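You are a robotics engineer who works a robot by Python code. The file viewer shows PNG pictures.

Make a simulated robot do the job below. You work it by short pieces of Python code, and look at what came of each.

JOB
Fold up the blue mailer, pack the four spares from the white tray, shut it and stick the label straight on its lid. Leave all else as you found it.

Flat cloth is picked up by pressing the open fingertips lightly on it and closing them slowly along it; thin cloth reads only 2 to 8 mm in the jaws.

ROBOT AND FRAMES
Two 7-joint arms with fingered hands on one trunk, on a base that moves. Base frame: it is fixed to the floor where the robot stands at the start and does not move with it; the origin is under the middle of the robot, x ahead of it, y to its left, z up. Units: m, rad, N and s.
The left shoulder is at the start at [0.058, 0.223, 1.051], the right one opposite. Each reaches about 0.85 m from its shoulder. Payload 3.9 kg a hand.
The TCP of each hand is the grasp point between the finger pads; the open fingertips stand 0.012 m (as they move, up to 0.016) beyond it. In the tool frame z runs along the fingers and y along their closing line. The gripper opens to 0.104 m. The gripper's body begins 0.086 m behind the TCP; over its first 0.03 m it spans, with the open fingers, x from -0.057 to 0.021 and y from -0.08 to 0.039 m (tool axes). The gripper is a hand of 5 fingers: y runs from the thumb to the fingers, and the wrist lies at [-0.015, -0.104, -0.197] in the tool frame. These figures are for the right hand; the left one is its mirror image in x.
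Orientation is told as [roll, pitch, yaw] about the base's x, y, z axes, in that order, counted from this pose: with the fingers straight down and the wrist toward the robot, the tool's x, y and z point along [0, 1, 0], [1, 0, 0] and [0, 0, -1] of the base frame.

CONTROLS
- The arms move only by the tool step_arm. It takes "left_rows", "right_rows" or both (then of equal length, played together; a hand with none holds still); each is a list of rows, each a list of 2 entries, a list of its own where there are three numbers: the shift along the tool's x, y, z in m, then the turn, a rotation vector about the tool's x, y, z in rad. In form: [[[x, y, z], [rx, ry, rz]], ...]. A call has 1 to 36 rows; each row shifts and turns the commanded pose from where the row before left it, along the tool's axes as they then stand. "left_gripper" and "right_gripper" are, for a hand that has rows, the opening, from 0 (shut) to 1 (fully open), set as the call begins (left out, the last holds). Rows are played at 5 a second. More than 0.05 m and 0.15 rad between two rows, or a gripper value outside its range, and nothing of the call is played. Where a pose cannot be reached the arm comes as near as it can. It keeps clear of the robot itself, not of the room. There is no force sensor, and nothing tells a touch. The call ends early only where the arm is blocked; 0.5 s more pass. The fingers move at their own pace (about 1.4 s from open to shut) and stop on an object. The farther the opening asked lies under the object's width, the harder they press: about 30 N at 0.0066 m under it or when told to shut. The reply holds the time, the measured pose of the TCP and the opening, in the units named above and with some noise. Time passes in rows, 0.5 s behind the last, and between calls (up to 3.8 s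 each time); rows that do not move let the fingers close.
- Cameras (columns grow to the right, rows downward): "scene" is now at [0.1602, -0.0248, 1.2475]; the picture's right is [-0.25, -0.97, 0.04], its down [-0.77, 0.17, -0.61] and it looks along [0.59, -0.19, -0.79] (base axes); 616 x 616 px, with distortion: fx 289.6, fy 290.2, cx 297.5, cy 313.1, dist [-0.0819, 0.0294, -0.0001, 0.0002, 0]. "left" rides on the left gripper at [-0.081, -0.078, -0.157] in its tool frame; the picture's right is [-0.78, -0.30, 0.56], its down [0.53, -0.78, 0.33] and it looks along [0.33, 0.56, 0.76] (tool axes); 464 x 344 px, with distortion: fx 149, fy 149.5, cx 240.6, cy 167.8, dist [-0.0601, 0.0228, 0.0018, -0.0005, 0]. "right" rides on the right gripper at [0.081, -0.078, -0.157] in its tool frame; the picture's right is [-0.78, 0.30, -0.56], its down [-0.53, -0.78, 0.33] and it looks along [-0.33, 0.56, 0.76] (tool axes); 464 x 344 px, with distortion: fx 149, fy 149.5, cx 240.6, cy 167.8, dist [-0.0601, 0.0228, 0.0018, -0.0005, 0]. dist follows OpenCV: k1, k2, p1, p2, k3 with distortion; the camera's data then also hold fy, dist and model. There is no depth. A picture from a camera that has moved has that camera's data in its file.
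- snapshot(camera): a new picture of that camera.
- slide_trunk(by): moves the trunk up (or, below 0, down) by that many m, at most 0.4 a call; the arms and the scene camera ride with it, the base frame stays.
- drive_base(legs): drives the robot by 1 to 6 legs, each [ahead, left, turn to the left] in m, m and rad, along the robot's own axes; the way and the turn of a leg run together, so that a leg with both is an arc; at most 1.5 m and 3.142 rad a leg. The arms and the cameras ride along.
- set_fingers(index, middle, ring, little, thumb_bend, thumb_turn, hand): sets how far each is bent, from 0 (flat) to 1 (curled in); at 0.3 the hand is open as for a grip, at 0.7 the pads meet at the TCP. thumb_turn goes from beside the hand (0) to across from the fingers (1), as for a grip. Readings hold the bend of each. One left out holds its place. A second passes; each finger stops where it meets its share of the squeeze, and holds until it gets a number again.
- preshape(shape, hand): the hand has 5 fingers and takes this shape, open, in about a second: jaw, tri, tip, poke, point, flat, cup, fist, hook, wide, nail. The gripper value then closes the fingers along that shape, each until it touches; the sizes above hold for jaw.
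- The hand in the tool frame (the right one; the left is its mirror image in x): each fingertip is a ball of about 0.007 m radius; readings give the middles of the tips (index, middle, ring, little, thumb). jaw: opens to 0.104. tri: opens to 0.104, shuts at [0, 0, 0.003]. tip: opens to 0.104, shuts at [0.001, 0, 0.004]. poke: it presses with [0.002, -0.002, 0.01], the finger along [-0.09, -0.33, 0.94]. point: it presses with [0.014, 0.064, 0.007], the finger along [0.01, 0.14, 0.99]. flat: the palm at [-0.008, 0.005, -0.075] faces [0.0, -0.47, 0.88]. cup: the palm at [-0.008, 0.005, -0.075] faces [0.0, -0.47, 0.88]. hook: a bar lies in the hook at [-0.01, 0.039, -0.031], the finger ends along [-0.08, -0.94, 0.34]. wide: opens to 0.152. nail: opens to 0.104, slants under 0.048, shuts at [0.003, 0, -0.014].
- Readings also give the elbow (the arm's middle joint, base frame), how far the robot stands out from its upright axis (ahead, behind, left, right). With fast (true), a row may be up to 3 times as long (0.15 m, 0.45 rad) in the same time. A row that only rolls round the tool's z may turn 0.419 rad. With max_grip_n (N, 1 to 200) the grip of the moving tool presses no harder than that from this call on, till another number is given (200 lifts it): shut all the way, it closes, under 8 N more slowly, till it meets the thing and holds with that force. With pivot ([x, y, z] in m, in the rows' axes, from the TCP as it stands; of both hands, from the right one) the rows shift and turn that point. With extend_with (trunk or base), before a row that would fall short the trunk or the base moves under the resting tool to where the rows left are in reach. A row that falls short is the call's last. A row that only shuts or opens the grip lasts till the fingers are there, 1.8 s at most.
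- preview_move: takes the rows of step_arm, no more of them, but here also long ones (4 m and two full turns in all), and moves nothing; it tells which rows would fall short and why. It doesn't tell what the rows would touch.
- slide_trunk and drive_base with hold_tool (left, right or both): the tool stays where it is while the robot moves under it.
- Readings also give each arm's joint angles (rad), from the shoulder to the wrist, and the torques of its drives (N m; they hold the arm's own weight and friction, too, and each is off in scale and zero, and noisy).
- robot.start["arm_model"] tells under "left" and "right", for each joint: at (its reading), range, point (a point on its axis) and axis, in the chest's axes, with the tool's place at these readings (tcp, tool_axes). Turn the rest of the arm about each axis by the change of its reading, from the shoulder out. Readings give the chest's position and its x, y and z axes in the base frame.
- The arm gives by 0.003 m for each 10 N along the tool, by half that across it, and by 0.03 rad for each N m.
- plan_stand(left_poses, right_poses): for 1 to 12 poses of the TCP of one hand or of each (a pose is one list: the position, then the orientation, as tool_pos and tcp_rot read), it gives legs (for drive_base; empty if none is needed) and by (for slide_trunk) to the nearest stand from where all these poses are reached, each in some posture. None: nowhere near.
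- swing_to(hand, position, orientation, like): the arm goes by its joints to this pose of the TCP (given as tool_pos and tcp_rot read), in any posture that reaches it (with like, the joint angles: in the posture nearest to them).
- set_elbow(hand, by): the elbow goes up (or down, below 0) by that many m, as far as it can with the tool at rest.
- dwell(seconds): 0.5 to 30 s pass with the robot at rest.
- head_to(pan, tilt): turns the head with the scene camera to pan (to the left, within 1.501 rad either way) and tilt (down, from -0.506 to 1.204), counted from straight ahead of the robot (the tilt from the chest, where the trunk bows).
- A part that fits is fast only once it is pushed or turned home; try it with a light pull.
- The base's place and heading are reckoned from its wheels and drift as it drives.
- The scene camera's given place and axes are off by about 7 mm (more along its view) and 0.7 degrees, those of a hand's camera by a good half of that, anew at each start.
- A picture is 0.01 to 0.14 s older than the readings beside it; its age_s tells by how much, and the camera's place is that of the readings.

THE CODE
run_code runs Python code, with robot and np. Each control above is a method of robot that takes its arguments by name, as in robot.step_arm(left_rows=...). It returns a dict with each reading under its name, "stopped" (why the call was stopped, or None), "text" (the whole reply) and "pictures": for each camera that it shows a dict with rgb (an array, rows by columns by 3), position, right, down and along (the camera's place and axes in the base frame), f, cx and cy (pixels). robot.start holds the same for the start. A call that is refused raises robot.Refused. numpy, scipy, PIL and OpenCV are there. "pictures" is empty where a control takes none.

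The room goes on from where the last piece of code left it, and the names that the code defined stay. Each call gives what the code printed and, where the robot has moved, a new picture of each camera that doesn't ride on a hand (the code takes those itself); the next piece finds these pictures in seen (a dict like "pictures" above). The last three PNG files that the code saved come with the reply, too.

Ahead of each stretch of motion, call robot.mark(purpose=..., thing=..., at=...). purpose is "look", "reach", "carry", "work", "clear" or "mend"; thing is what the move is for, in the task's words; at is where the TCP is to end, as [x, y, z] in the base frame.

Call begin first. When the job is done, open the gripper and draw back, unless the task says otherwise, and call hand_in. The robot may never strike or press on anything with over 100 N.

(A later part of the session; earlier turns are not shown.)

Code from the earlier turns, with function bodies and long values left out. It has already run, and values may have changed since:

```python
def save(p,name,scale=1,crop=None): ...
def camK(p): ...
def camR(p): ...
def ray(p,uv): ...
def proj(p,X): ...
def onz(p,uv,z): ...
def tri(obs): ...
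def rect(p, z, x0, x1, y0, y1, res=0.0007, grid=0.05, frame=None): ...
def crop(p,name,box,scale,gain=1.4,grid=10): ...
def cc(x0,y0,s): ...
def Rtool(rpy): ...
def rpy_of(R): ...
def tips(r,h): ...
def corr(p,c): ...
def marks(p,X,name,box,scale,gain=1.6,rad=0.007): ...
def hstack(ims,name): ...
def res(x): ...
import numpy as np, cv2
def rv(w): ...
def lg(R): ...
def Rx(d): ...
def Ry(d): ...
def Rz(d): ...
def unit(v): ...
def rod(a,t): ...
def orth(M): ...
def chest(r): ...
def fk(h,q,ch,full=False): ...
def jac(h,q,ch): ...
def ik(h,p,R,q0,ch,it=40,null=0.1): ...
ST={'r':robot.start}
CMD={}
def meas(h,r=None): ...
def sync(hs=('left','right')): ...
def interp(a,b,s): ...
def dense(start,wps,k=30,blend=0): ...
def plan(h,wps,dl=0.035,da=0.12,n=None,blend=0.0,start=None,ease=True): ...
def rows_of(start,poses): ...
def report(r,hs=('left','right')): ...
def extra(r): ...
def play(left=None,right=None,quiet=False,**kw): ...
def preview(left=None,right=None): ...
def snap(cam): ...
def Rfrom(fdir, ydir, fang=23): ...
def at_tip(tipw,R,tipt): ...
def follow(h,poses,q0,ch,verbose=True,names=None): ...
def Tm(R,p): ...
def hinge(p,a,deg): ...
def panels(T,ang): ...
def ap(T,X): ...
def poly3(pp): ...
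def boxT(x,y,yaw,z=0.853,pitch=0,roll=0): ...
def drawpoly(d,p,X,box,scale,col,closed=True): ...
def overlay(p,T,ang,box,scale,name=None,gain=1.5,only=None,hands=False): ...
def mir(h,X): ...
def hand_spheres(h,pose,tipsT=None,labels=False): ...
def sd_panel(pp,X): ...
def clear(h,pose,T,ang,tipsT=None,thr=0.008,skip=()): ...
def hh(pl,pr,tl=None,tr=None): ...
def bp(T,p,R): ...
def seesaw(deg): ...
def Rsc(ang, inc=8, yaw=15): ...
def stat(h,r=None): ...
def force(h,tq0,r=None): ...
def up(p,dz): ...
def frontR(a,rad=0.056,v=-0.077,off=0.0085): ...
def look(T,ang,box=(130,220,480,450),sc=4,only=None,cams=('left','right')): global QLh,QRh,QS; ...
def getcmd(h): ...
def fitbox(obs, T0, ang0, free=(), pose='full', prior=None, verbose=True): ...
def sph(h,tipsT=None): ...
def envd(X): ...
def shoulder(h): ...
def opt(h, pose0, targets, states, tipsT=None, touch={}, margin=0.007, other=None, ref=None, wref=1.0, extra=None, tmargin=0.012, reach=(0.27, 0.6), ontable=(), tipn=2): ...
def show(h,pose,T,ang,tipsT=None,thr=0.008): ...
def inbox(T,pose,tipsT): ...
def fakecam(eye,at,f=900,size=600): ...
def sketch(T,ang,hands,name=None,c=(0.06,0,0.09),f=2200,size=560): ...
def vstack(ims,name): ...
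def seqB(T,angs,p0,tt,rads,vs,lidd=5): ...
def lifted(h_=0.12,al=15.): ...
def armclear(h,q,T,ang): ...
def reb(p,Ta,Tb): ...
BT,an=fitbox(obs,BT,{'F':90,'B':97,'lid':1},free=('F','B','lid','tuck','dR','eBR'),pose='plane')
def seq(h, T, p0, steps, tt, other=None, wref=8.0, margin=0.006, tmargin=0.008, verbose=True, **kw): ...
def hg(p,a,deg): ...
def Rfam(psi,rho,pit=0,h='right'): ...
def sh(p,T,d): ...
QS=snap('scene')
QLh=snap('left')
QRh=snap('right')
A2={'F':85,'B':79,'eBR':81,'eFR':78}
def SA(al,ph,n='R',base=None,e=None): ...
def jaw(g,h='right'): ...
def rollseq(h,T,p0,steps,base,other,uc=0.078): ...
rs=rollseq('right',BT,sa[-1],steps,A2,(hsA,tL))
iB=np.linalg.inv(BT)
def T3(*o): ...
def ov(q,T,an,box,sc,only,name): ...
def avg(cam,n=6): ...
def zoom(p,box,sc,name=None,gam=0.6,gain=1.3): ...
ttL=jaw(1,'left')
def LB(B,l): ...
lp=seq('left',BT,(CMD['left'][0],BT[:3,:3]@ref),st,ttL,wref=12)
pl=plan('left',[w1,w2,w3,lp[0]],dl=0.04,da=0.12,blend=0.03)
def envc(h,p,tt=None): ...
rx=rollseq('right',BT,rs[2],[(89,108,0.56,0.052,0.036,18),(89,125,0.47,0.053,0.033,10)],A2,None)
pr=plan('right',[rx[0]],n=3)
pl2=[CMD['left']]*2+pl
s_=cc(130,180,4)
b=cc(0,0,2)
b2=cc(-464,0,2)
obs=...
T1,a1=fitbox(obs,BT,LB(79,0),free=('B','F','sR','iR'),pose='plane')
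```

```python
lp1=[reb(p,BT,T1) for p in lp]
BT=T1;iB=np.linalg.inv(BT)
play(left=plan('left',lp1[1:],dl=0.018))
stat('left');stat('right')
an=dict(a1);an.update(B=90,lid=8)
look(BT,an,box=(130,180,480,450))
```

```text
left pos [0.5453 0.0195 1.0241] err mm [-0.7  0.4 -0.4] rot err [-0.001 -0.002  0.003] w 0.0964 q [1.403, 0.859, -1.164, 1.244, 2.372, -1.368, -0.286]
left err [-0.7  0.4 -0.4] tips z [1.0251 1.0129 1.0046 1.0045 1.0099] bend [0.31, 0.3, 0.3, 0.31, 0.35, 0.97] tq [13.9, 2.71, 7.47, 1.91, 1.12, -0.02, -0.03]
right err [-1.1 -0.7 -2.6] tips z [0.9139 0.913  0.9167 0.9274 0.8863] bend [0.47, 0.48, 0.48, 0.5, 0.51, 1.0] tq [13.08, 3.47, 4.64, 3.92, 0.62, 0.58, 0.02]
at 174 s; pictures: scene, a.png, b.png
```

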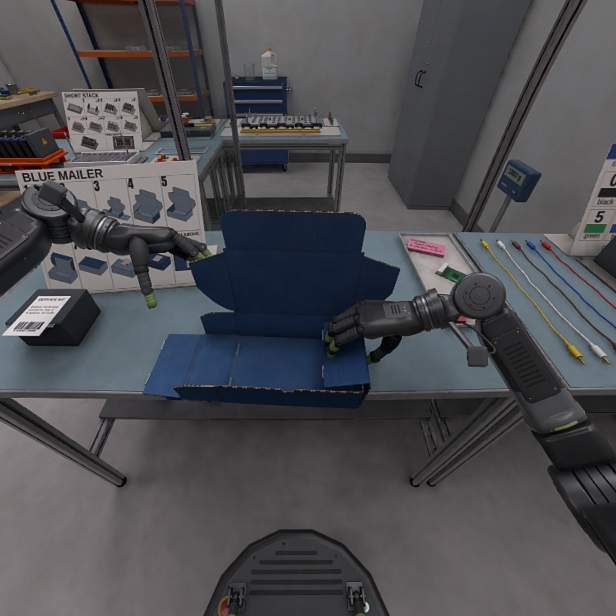

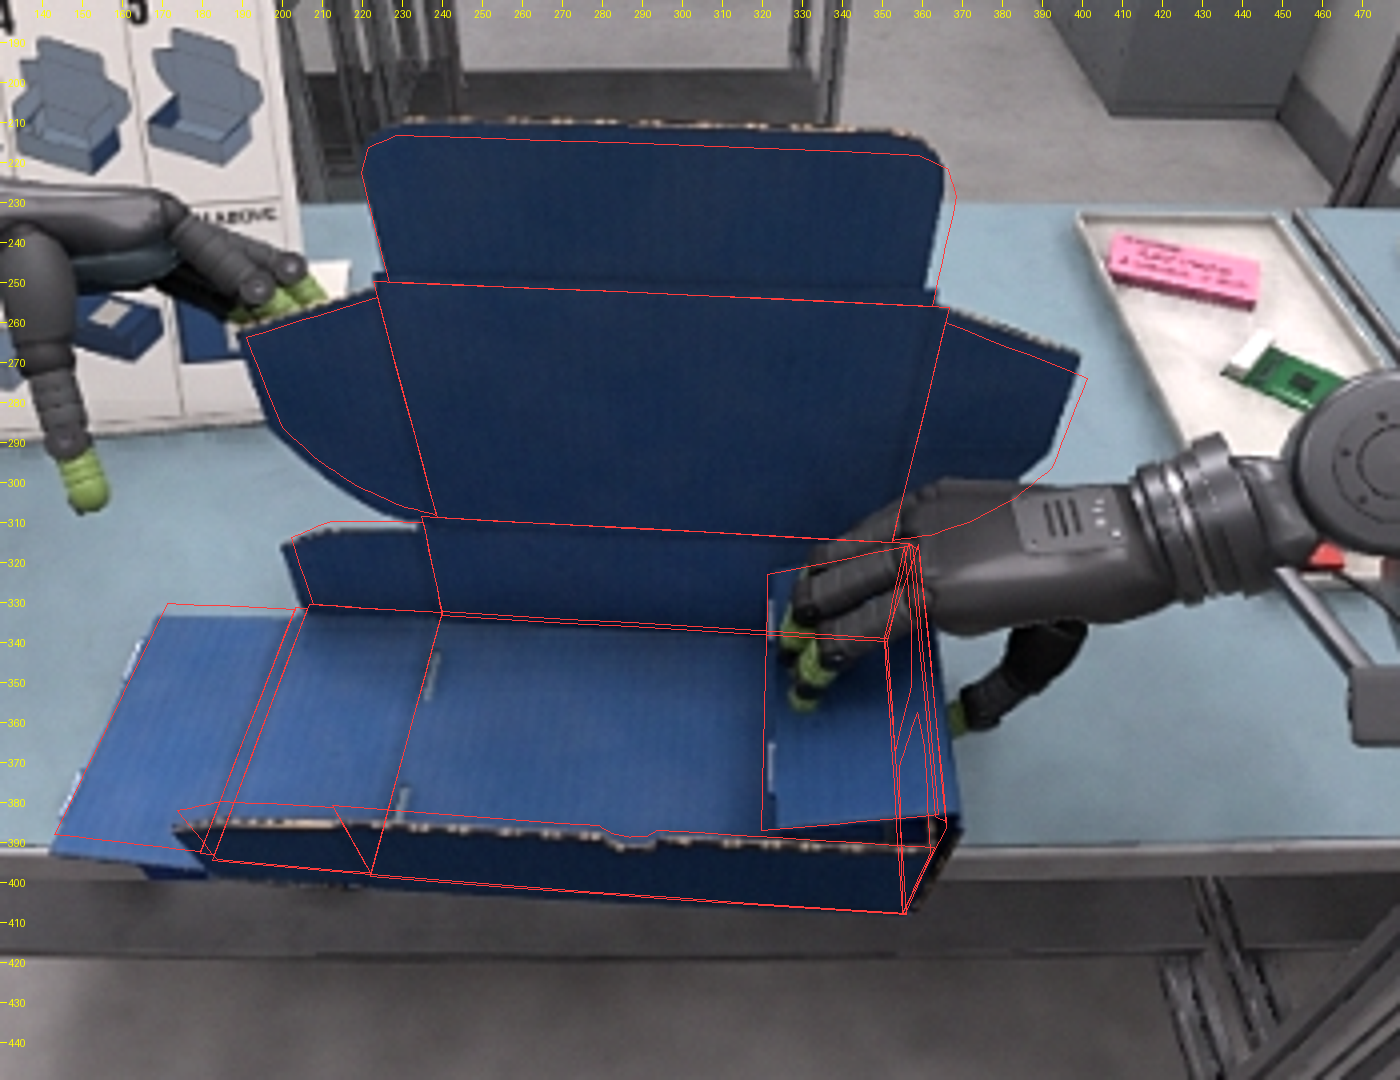

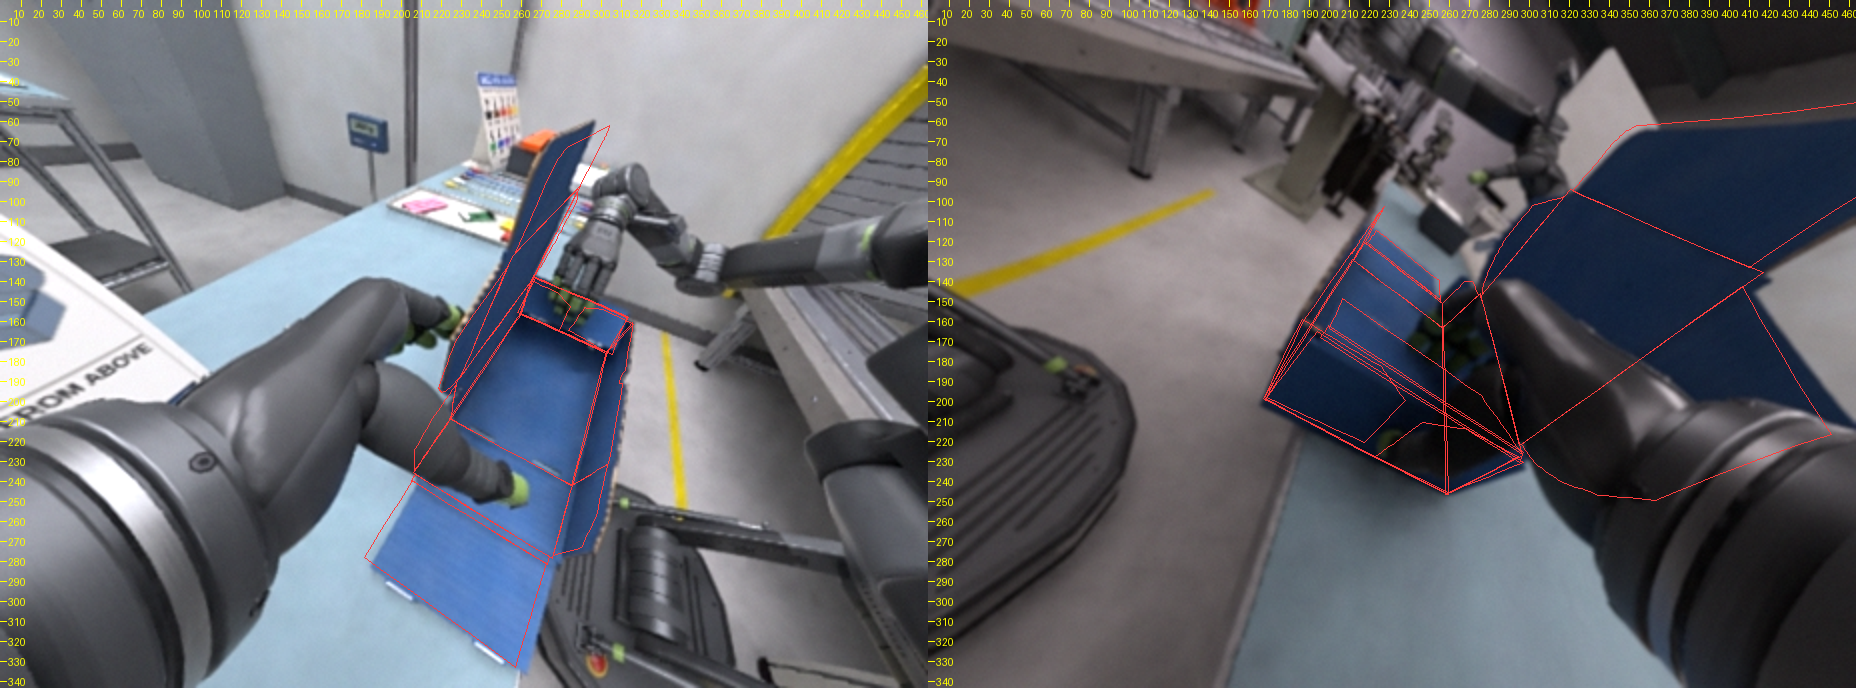

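```python
obs=[(QS,'iL',(0.007,0.2775),s_(50,853)),(QS,'iL',(0.153,0.2775),s_(161,616)),(QS,'dR',(0.356,-0.1765),s_(1080,355)),(QS,'eBL',(0.215,0.1945),s_(281,546)),
(QS,'F',(-0.0735,-0.1215),s_(928,848)),(QS,'lid',(0.39,0.1135),s_(374,273)),(QS,'lid',(0.39,-0.1135),s_(938,291)),(QLh,'iL',(0.153,0.2775),b(371,568)),(QLh,'iL',(0.007,0.2775),b(526,673)),(QS,'sR',(0.001,-0.197),s_(961,832)),(QS,'iR',(0.007,-0.2775),s_(775,828)),(QS,'eFL',(-0.055,0.1945),s_(172,828)),(QS,'B',(0.236,0.1215),s_(422,527)),(QRh,'sR',(0.001,-0.1215),b2(1262,405))]
T1,a1=fitbox(obs,BT,an,free=('B','F','sR','iR','lid'),pose='plane')
overlay(QS,T1,a1,(130,180,480,450),4,'a.png');print(a1)
hstack([overlay(QLh,T1,a1,(180,100,340,260),5,gain=2),overlay(QRh,T1,a1,(150,110,310,270),5,gain=2)],'b.png')
print(inbox(T1,meas('right'),np.array(ST['r']['right_fingertips'])))
```

```text
pos [ 0.4375 -0.1761  0.8533] rpy [0.  0.  4.6] {'B': np.float64(89.6), 'F': np.float64(83.4), 'sR': np.float64(81.2), 'iR': np.float64(58.1), 'lid': np.float64(4.2)} res [-0.2 -0.2 -0.8  0.1 -0.2  1.6  0.5  0.4  2.7  0.3 -0.5 -0.5  1.  -0.5  0.1 -1.   0.5  0.2  0.4 -0.5 -0.3  0.1  0.7 -0.3 -1.7 -0.7  0.8 -2.6]
{'F': np.float64(83.3663521629104), 'B': np.float64(89.64023823267712), 'eBR': 89, 'eFR': 89, 'sR': np.float64(81.19308722962568), 'bR': 55.0, 'iR': np.float64(58.109482930887914), 'lid': np.float64(4.190369740827271)}
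[[ 0.0652 -0.0717  0.0676]
 [ 0.0827 -0.0731  0.0667]
 [ 0.0999 -0.0744  0.0704]
 [ 0.1147 -0.0804  0.0811]
 [ 0.0732 -0.1374  0.04  ]]
at 174 s; pictures: a.png, b.png
```

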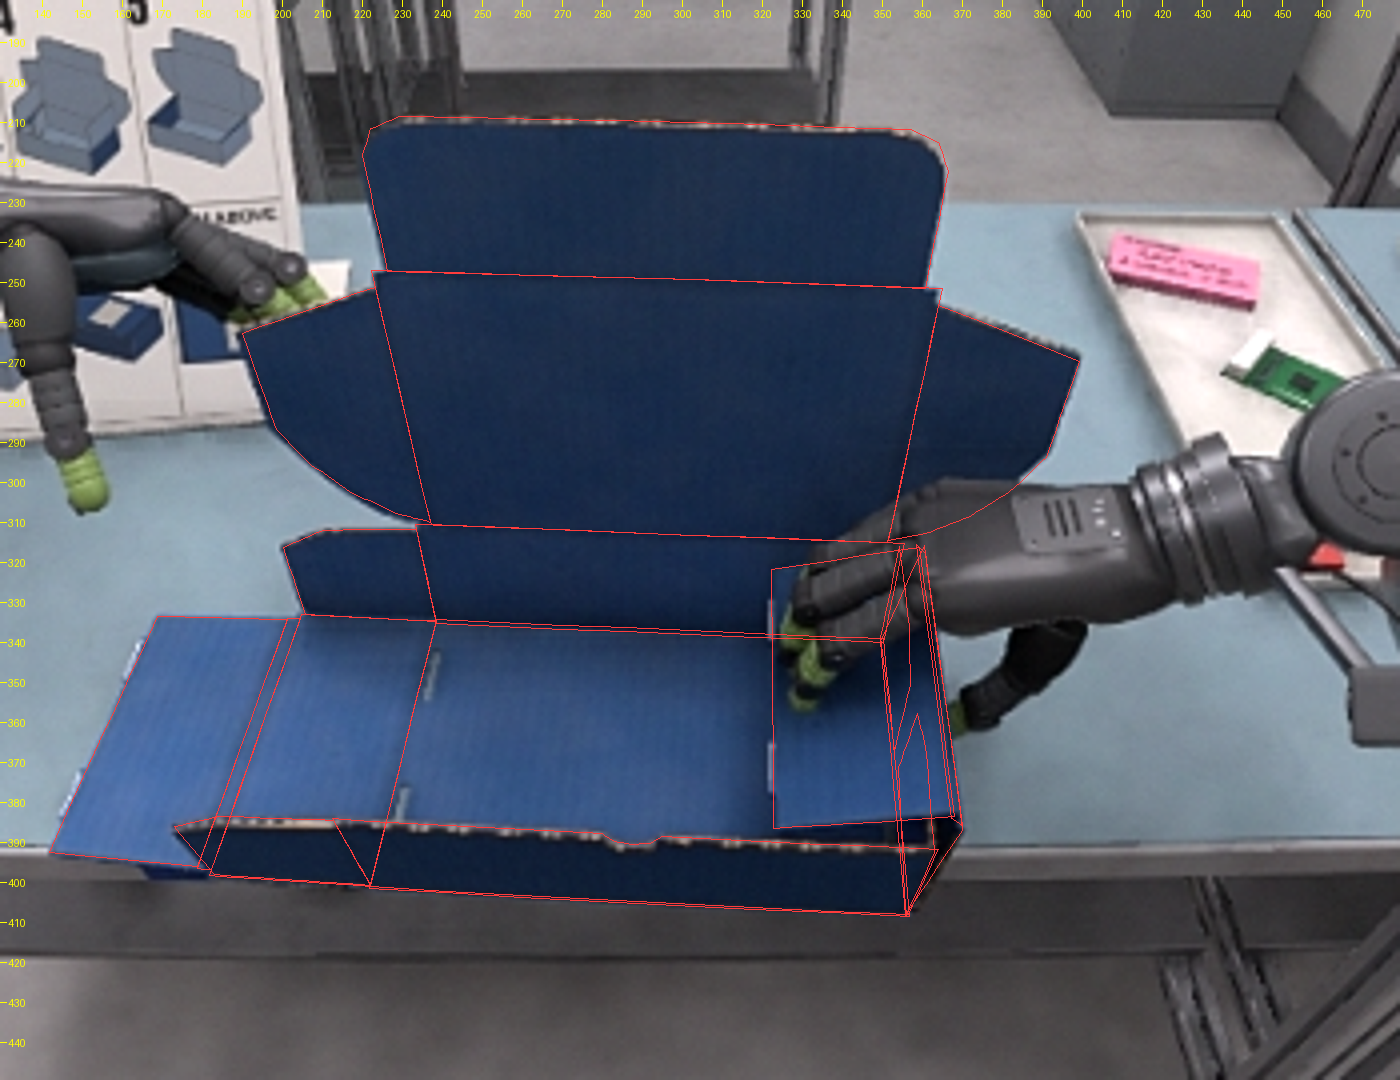

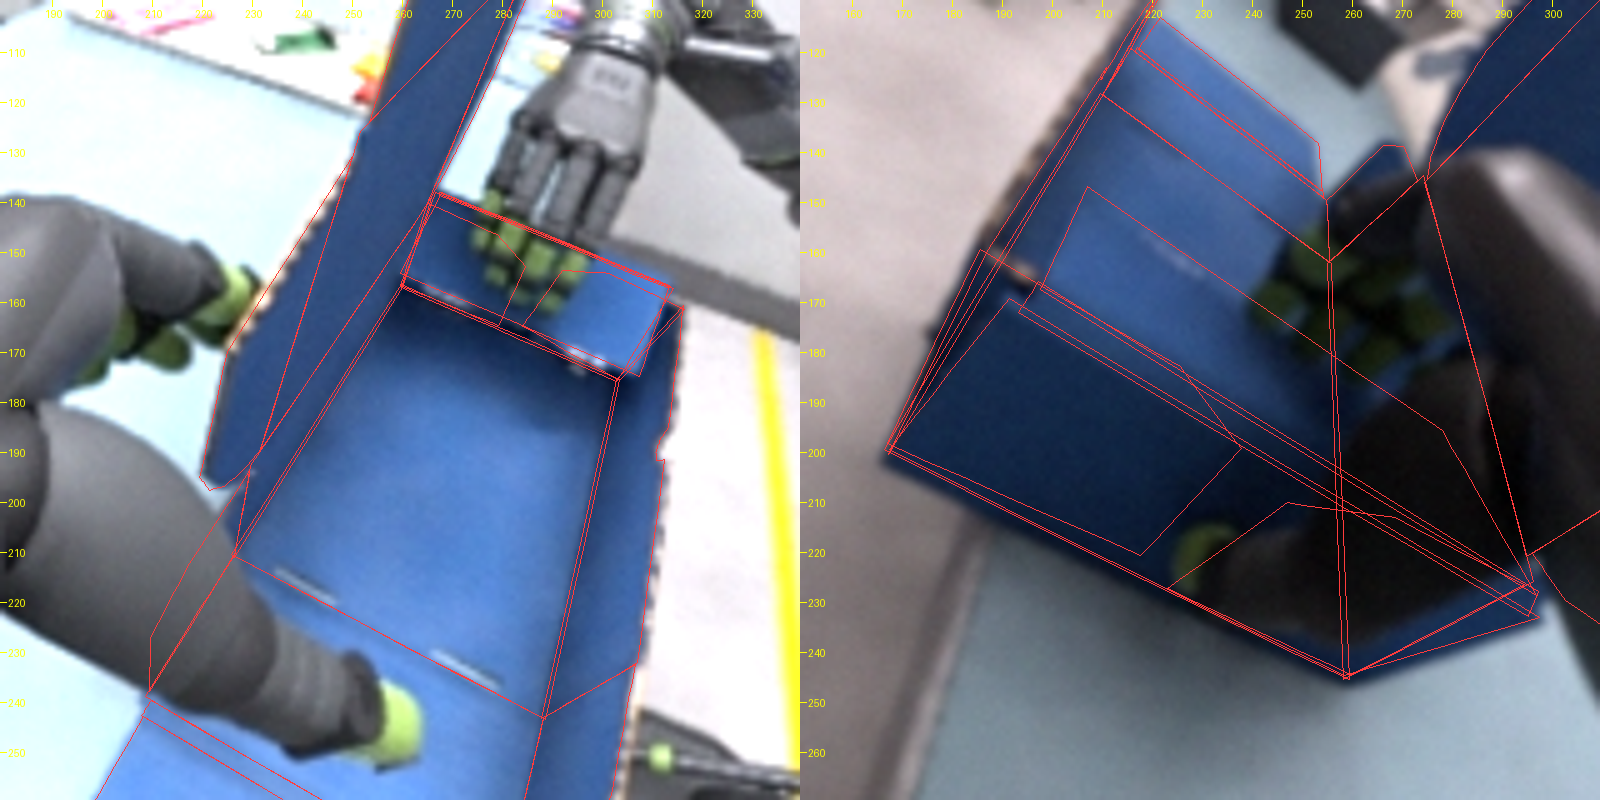

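```python
BT=T1;iB=np.linalg.inv(BT)
A3={'F':83.4,'B':89.6,'lid':4,'eBR':88,'eFR':88}
steps2=[(90,122,0.5,0.055,0.035,12),(90,142,0.37,0.056,0.029,5),(90,160,0.23,0.055,0.025,1),(90,172,0.11,0.054,0.023,0),(90,180,0.03,0.054,0.022,0)]
r2=rollseq('right',BT,CMD['right'],steps2,A3,None)
print([np.round(ap(iB,p[0]),4) for p in [CMD['right']]+r2])
for p,s in zip(r2,steps2): print(np.round(inbox(BT,p,jaw(s[2]))[[1,4]],4).tolist())
```

```text
90 122 0.5 0.6 f [ 0.082 -0.056 -0.009] t [ 0.071 -0.041 -0.009] rpy [ -0. -14.  90.] eFR:t 0 sR:t 0 iR:f1 -0
90 142 0.37 0.9 f [ 0.082 -0.054 -0.009] t [ 0.071 -0.035 -0.009] rpy [-0. -6. 90.] eFR:t 0 sR:t -0 iR:f1 -0
90 160 0.23 1.1 f [ 0.082 -0.052 -0.009] t [ 0.071 -0.03  -0.009] rpy [-0. -2. 90.] eFR:t -0 sR:t -0 iR:f1 -0
90 172 0.11 7.3 f [ 0.082 -0.05  -0.008] t [ 0.071 -0.028 -0.008] rpy [-0. -1. 91.] eFR:t -1 sR:t -1 iR:f0 -1
90 180 0.03 14.4 f [ 0.082 -0.054 -0.007] t [ 0.071 -0.022 -0.007] rpy [-0. -1. 91.] eFR:t -2 eBR:f1 5 sR:t -2 iR:f0 -2
[array([ 0.0736, -0.1068,  0.0587]), array([ 0.071 , -0.0971,  0.05  ]), array([ 0.071 , -0.1024,  0.0394]), array([ 0.071 , -0.1091,  0.0318]), array([ 0.071 , -0.1143,  0.0299]), array([ 0.071 , -0.1177,  0.0238])]
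[[0.082, -0.0642, 0.0542], [0.071, -0.129, 0.0393]]
[[0.082, -0.0759, 0.0383], [0.071, -0.1289, 0.0339]]
[[0.0819, -0.0899, 0.0285], [0.0711, -0.1287, 0.0283]]
[[0.0818, -0.1013, 0.0262], [0.0712, -0.1278, 0.0267]]
[[0.0818, -0.1088, 0.02], [0.0712, -0.1271, 0.0206]]
at 174 s; pictures: none, as the robot has not moved
```

```python
robot.mark(purpose='work',thing='right inner wall of the blue mailer',at=[float(x) for x in r2[-1][0]])
for i in (0,1):
    play(right=plan('right',[r2[i]],n=3 if i==0 else 2),right_gripper=steps2[i][2])
    stat('right')
look(BT,SA(89,142,'R',A3),box=(130,180,480,450))
print(inbox(BT,meas('right'),np.array(ST['r']['right_fingertips'])))
```

```text
right pos [ 0.5151 -0.2688  0.9026] err mm [-0.9 -1.5 -0.7] rot err [0.    0.002 0.   ] w 0.0439 q [0.749, 0.597, -0.525, 1.836, 1.539, -1.415, -0.721]
right err [-0.9 -1.5 -0.7] tips z [0.8992 0.8995 0.902  0.9145 0.886 ] bend [0.52, 0.52, 0.55, 0.55, 0.53, 1.0] tq [12.72, 1.76, 3.81, 3.43, 0.72, 0.57, 0.04]
right pos [ 0.5152 -0.2724  0.8913] err mm [-1.2  0.2 -1.4] rot err [ 0.001 -0.004  0.   ] w 0.0319 q [0.81, 0.59, -0.602, 1.841, 1.454, -1.478, -0.656]
right err [-1.2  0.2 -1.4] tips z [0.8835 0.8841 0.8868 0.8987 0.8816] bend [0.59, 0.59, 0.58, 0.59, 0.6, 1.0] tq [13.36, 1.59, 4.57, 2.86, 0.42, 0.85, -0.05]
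[[ 0.0652 -0.0798  0.0372]
 [ 0.0815 -0.0792  0.0378]
 [ 0.096  -0.0785  0.0405]
 [ 0.111  -0.0807  0.0524]
 [ 0.07   -0.1162  0.0353]]
at 176 s; pictures: scene, a.png, b.png
```

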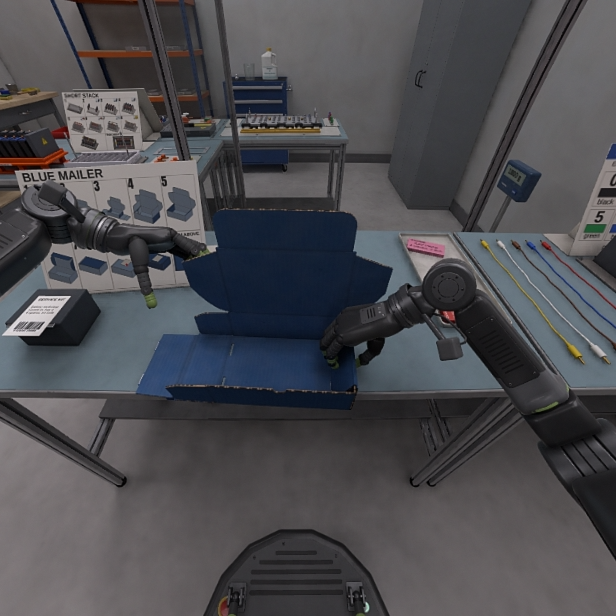

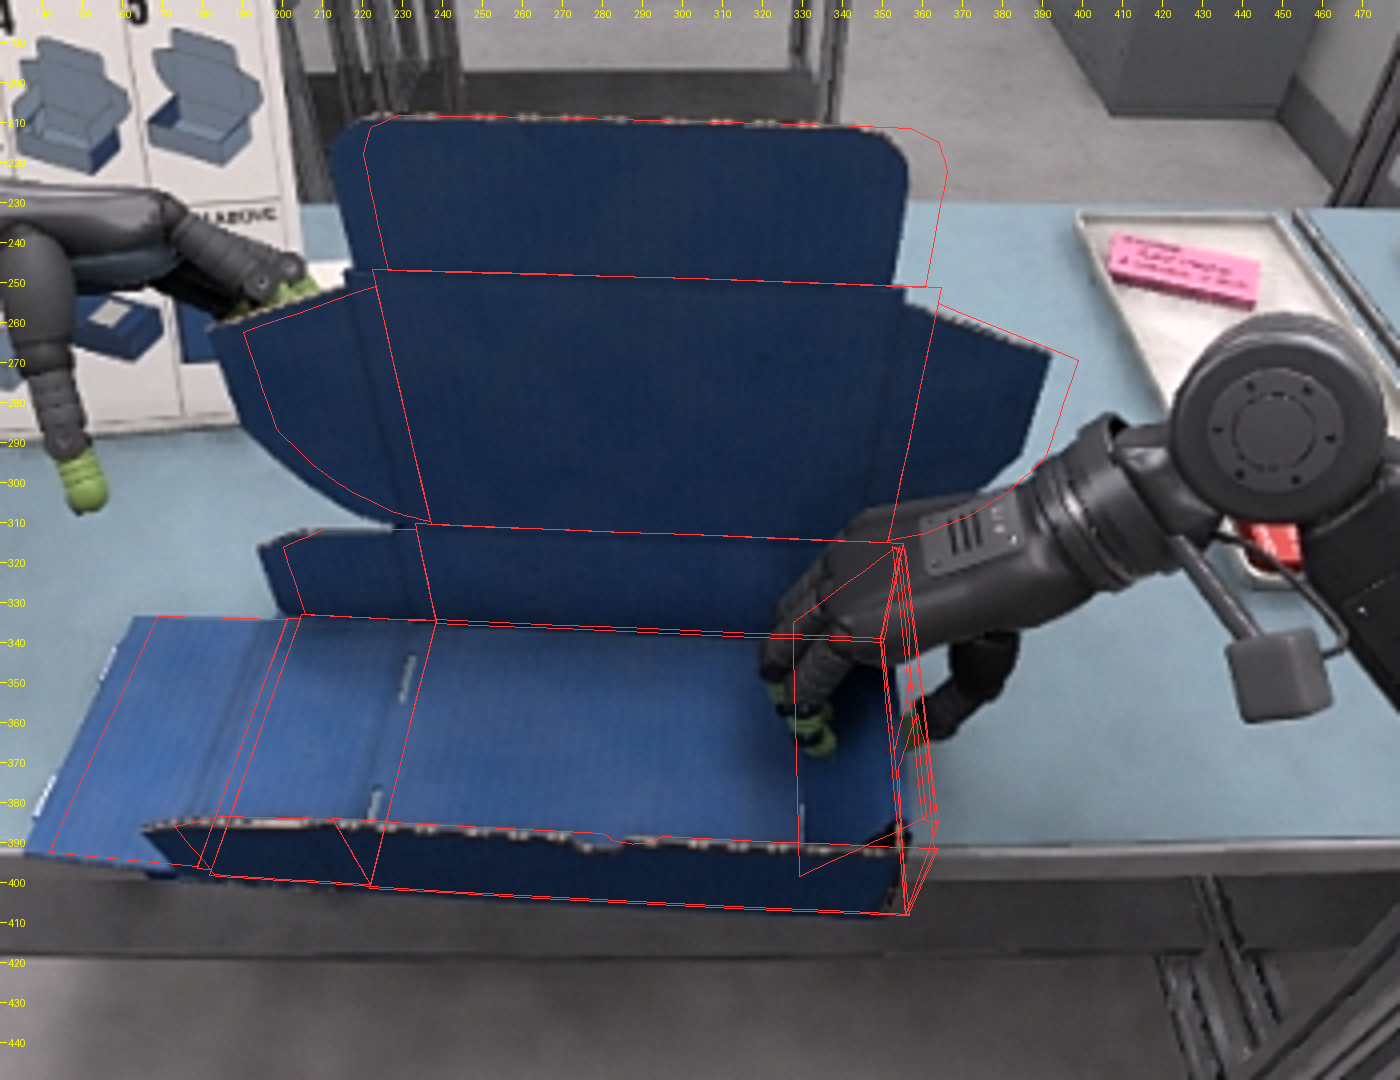

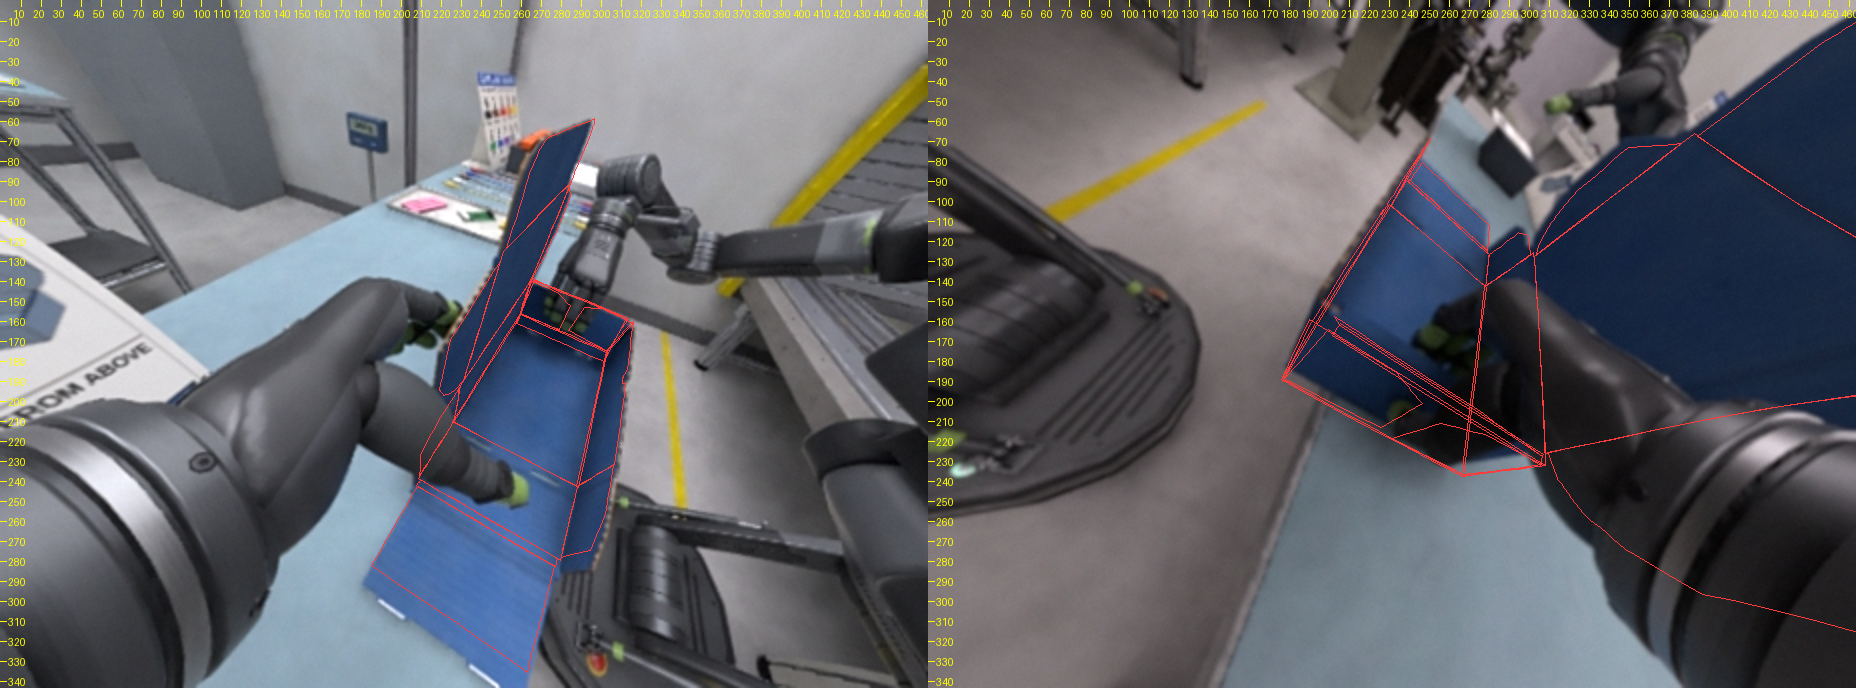

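```python
obs=[(QS,'iL',(0.007,0.2775),s_(23,854)),(QS,'iL',(0.153,0.2775),s_(134,617)),(QS,'dR',(0.356,-0.1765),s_(1053,354)),(QS,'eBL',(0.215,0.1945),s_(257,547)),(QS,'dL',(0.356,0.1765),s_(207,326)),
(QS,'F',(-0.0735,-0.1215),s_(900,853)),(QS,'lid',(0.39,0.1135),s_(344,269)),(QS,'lid',(0.39,-0.1135),s_(906,288)),(QLh,'iL',(0.153,0.2775),b(362,581)),(QS,'sR',(0.001,-0.197),s_(908,842)),(QS,'eFL',(-0.055,0.1945),s_(142,830)),(QS,'B',(0.236,0.1215),s_(392,529)),(QS,'iR',(0.05,-0.279),s_(801,804))]
T1,a1=fitbox(obs,BT,SA(89,155,'R',A3),free=('B','F','sR','iR','lid'),pose='plane')
overlay(QS,T1,a1,(280,280,400,420),9,'a.png',gain=2.2);print(a1)
hstack([overlay(QLh,T1,a1,(240,120,330,210),9,gain=2),overlay(QRh,T1,a1,(170,130,290,250),7,gain=2)],'b.png')
print(inbox(T1,meas('right'),np.array(ST['r']['right_fingertips'])))
```

```text
pos [ 0.4336 -0.1626  0.8533] rpy [0.  0.  4.2] {'B': np.float64(89.9), 'F': np.float64(83.6), 'sR': np.float64(87.2), 'iR': np.float64(79.1), 'lid': np.float64(2.2)} res [-0.6 -0.5  0.3 -0.1 -1.1  1.6  0.3  0.5  2.   1.   1.1  0.4 -0.5 -0.6  0.8 -0.6  0.1  0.9  0.3 -1.9  0.1 -0.7 -0.7 -0.7 -0.3  1.7]
{'F': np.float64(83.5632099703408), 'B': np.float64(89.94011371451606), 'lid': np.float64(2.1746267911943), 'eBR': 89, 'eFR': 89, 'sR': np.float64(87.22026848439484), 'bR': 77.5, 'iR': np.float64(79.06371732966377)}
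[[ 0.0685 -0.0931  0.0372]
 [ 0.0848 -0.0924  0.0378]
 [ 0.0993 -0.0917  0.0405]
 [ 0.1143 -0.0938  0.0524]
 [ 0.0735 -0.1295  0.0353]]
at 176 s; pictures: a.png, b.png
```

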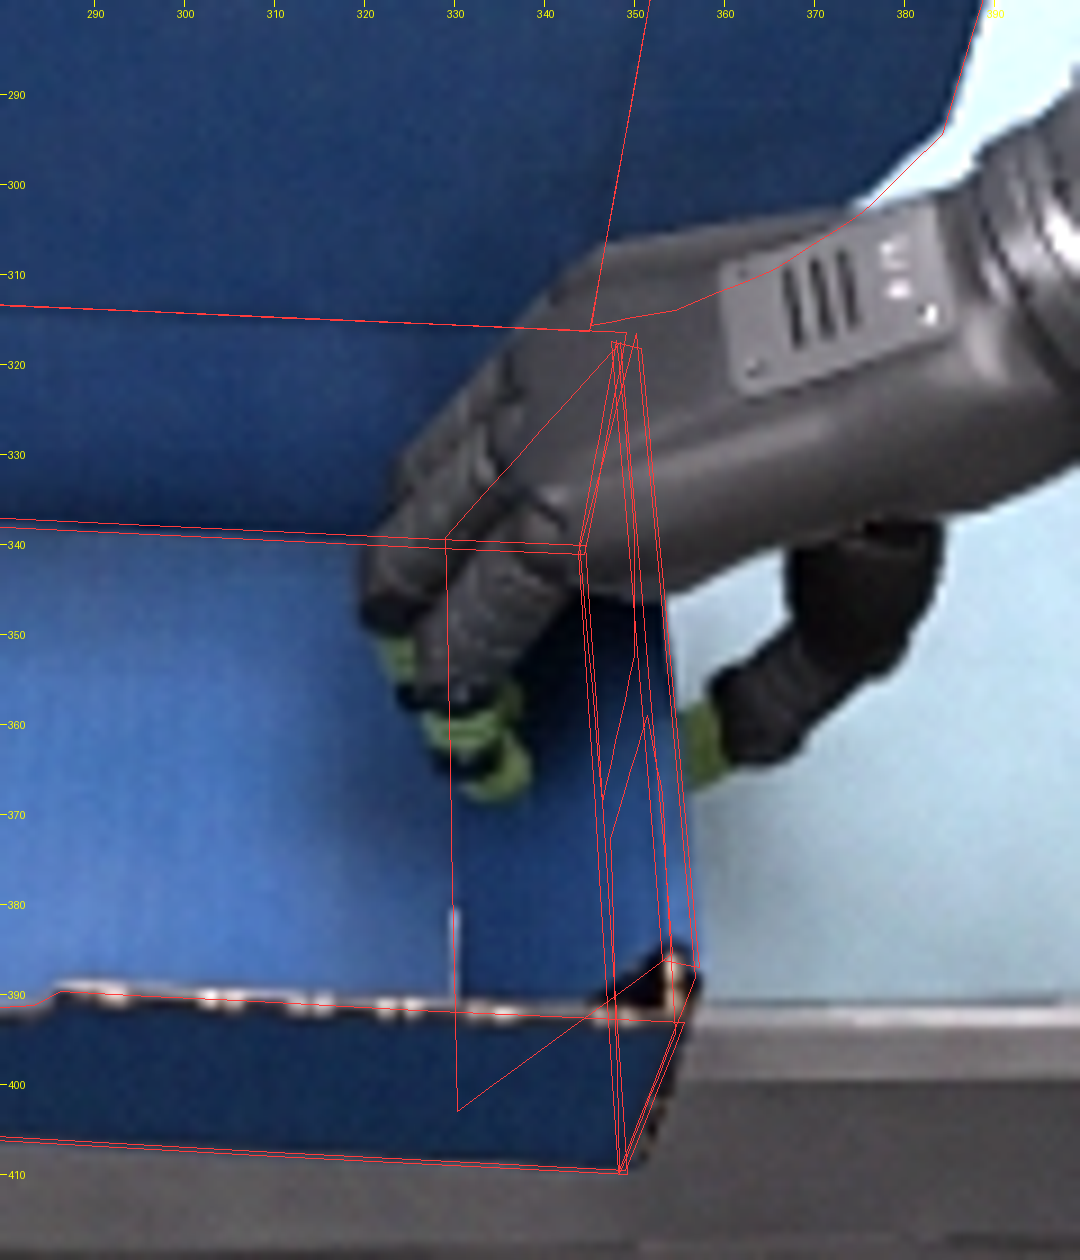

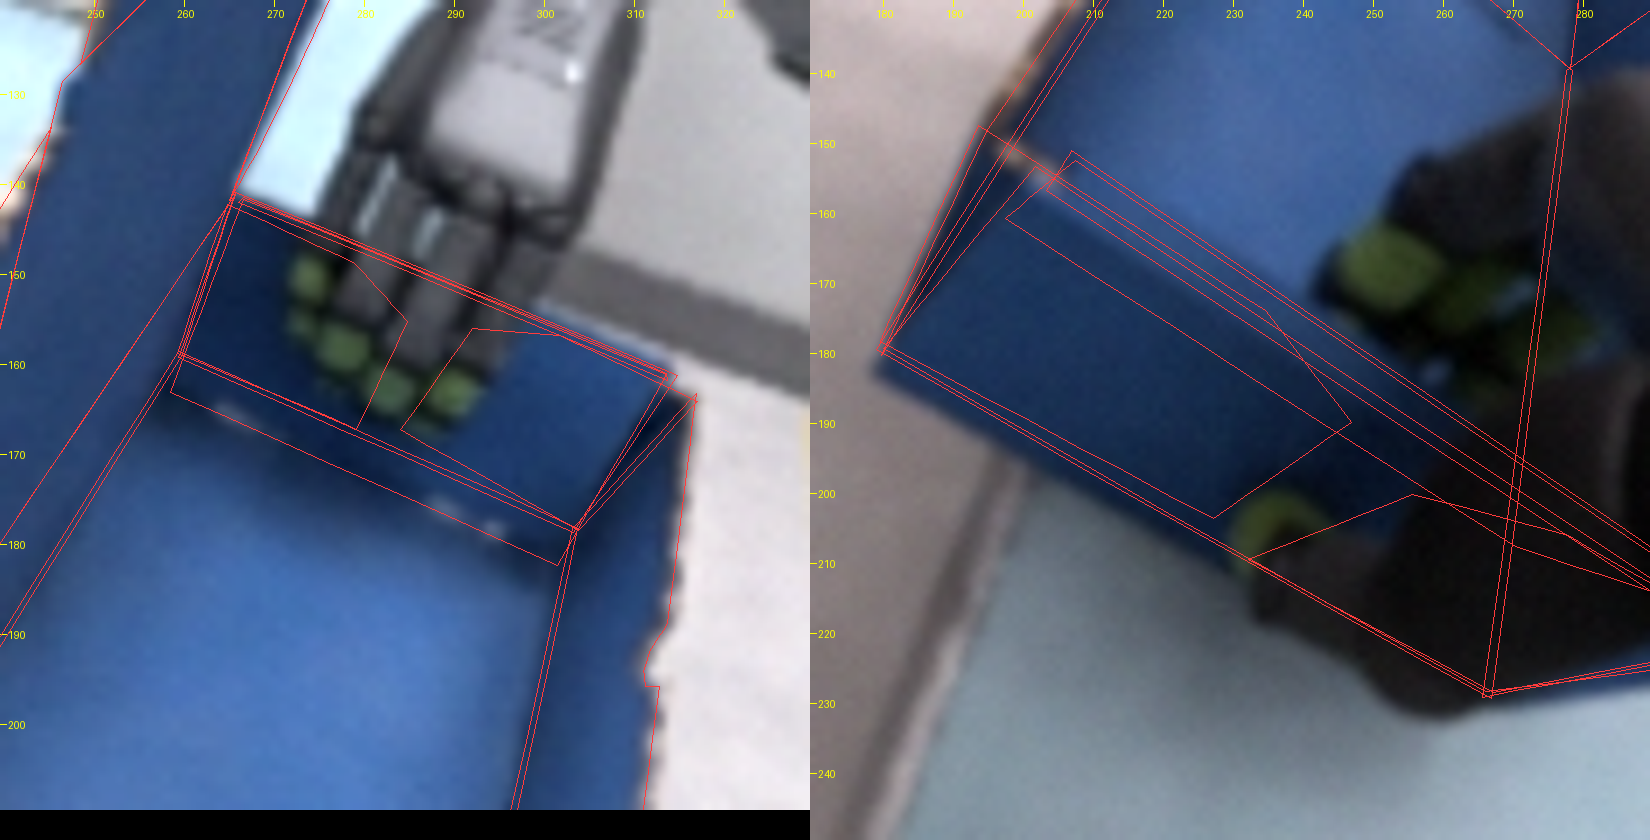

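```python
BT=T1;iB=np.linalg.inv(BT)
print(np.round(ap(iB,CMD['right'][0]),4))
pf=bp(BT,[0.074,-0.1178,0.031],Rfam(90,0,1,'right'))
play(right=plan('right',[pf],n=3)+[pf],right_gripper=0.0)
stat('right')
A3.update(lid=2.2,F=83.6,B=90)
look(BT,SA(90,180,'R',A3),box=(130,180,480,450))
print(inbox(BT,meas('right'),np.array(ST['r']['right_fingertips'])))
zoom(QLh,(240,120,330,210),11,'c.png')
```

```text
[ 0.0744 -0.1158  0.0394]
right pos [ 0.517  -0.2736  0.8823] err mm [ 0.9  1.  -2. ] rot err [-0.004 -0.     0.002] w 0.0244 q [0.85, 0.578, -0.66, 1.836, 1.391, -1.522, -0.609]
right err [ 0.9  1.  -2. ] tips z [0.8723 0.8738 0.8768 0.8873 0.8779] bend [0.61, 0.61, 0.6, 0.59, 0.82, 1.0] tq [13.87, 2.14, 5.74, 3.38, 0.47, 0.8, 0.0]
[[ 0.0688 -0.097   0.026 ]
 [ 0.0859 -0.0959  0.0275]
 [ 0.1028 -0.0955  0.0305]
 [ 0.1168 -0.0931  0.041 ]
 [ 0.0742 -0.1155  0.0316]]
at 180 s; pictures: scene, a.png, b.png, c.png
```

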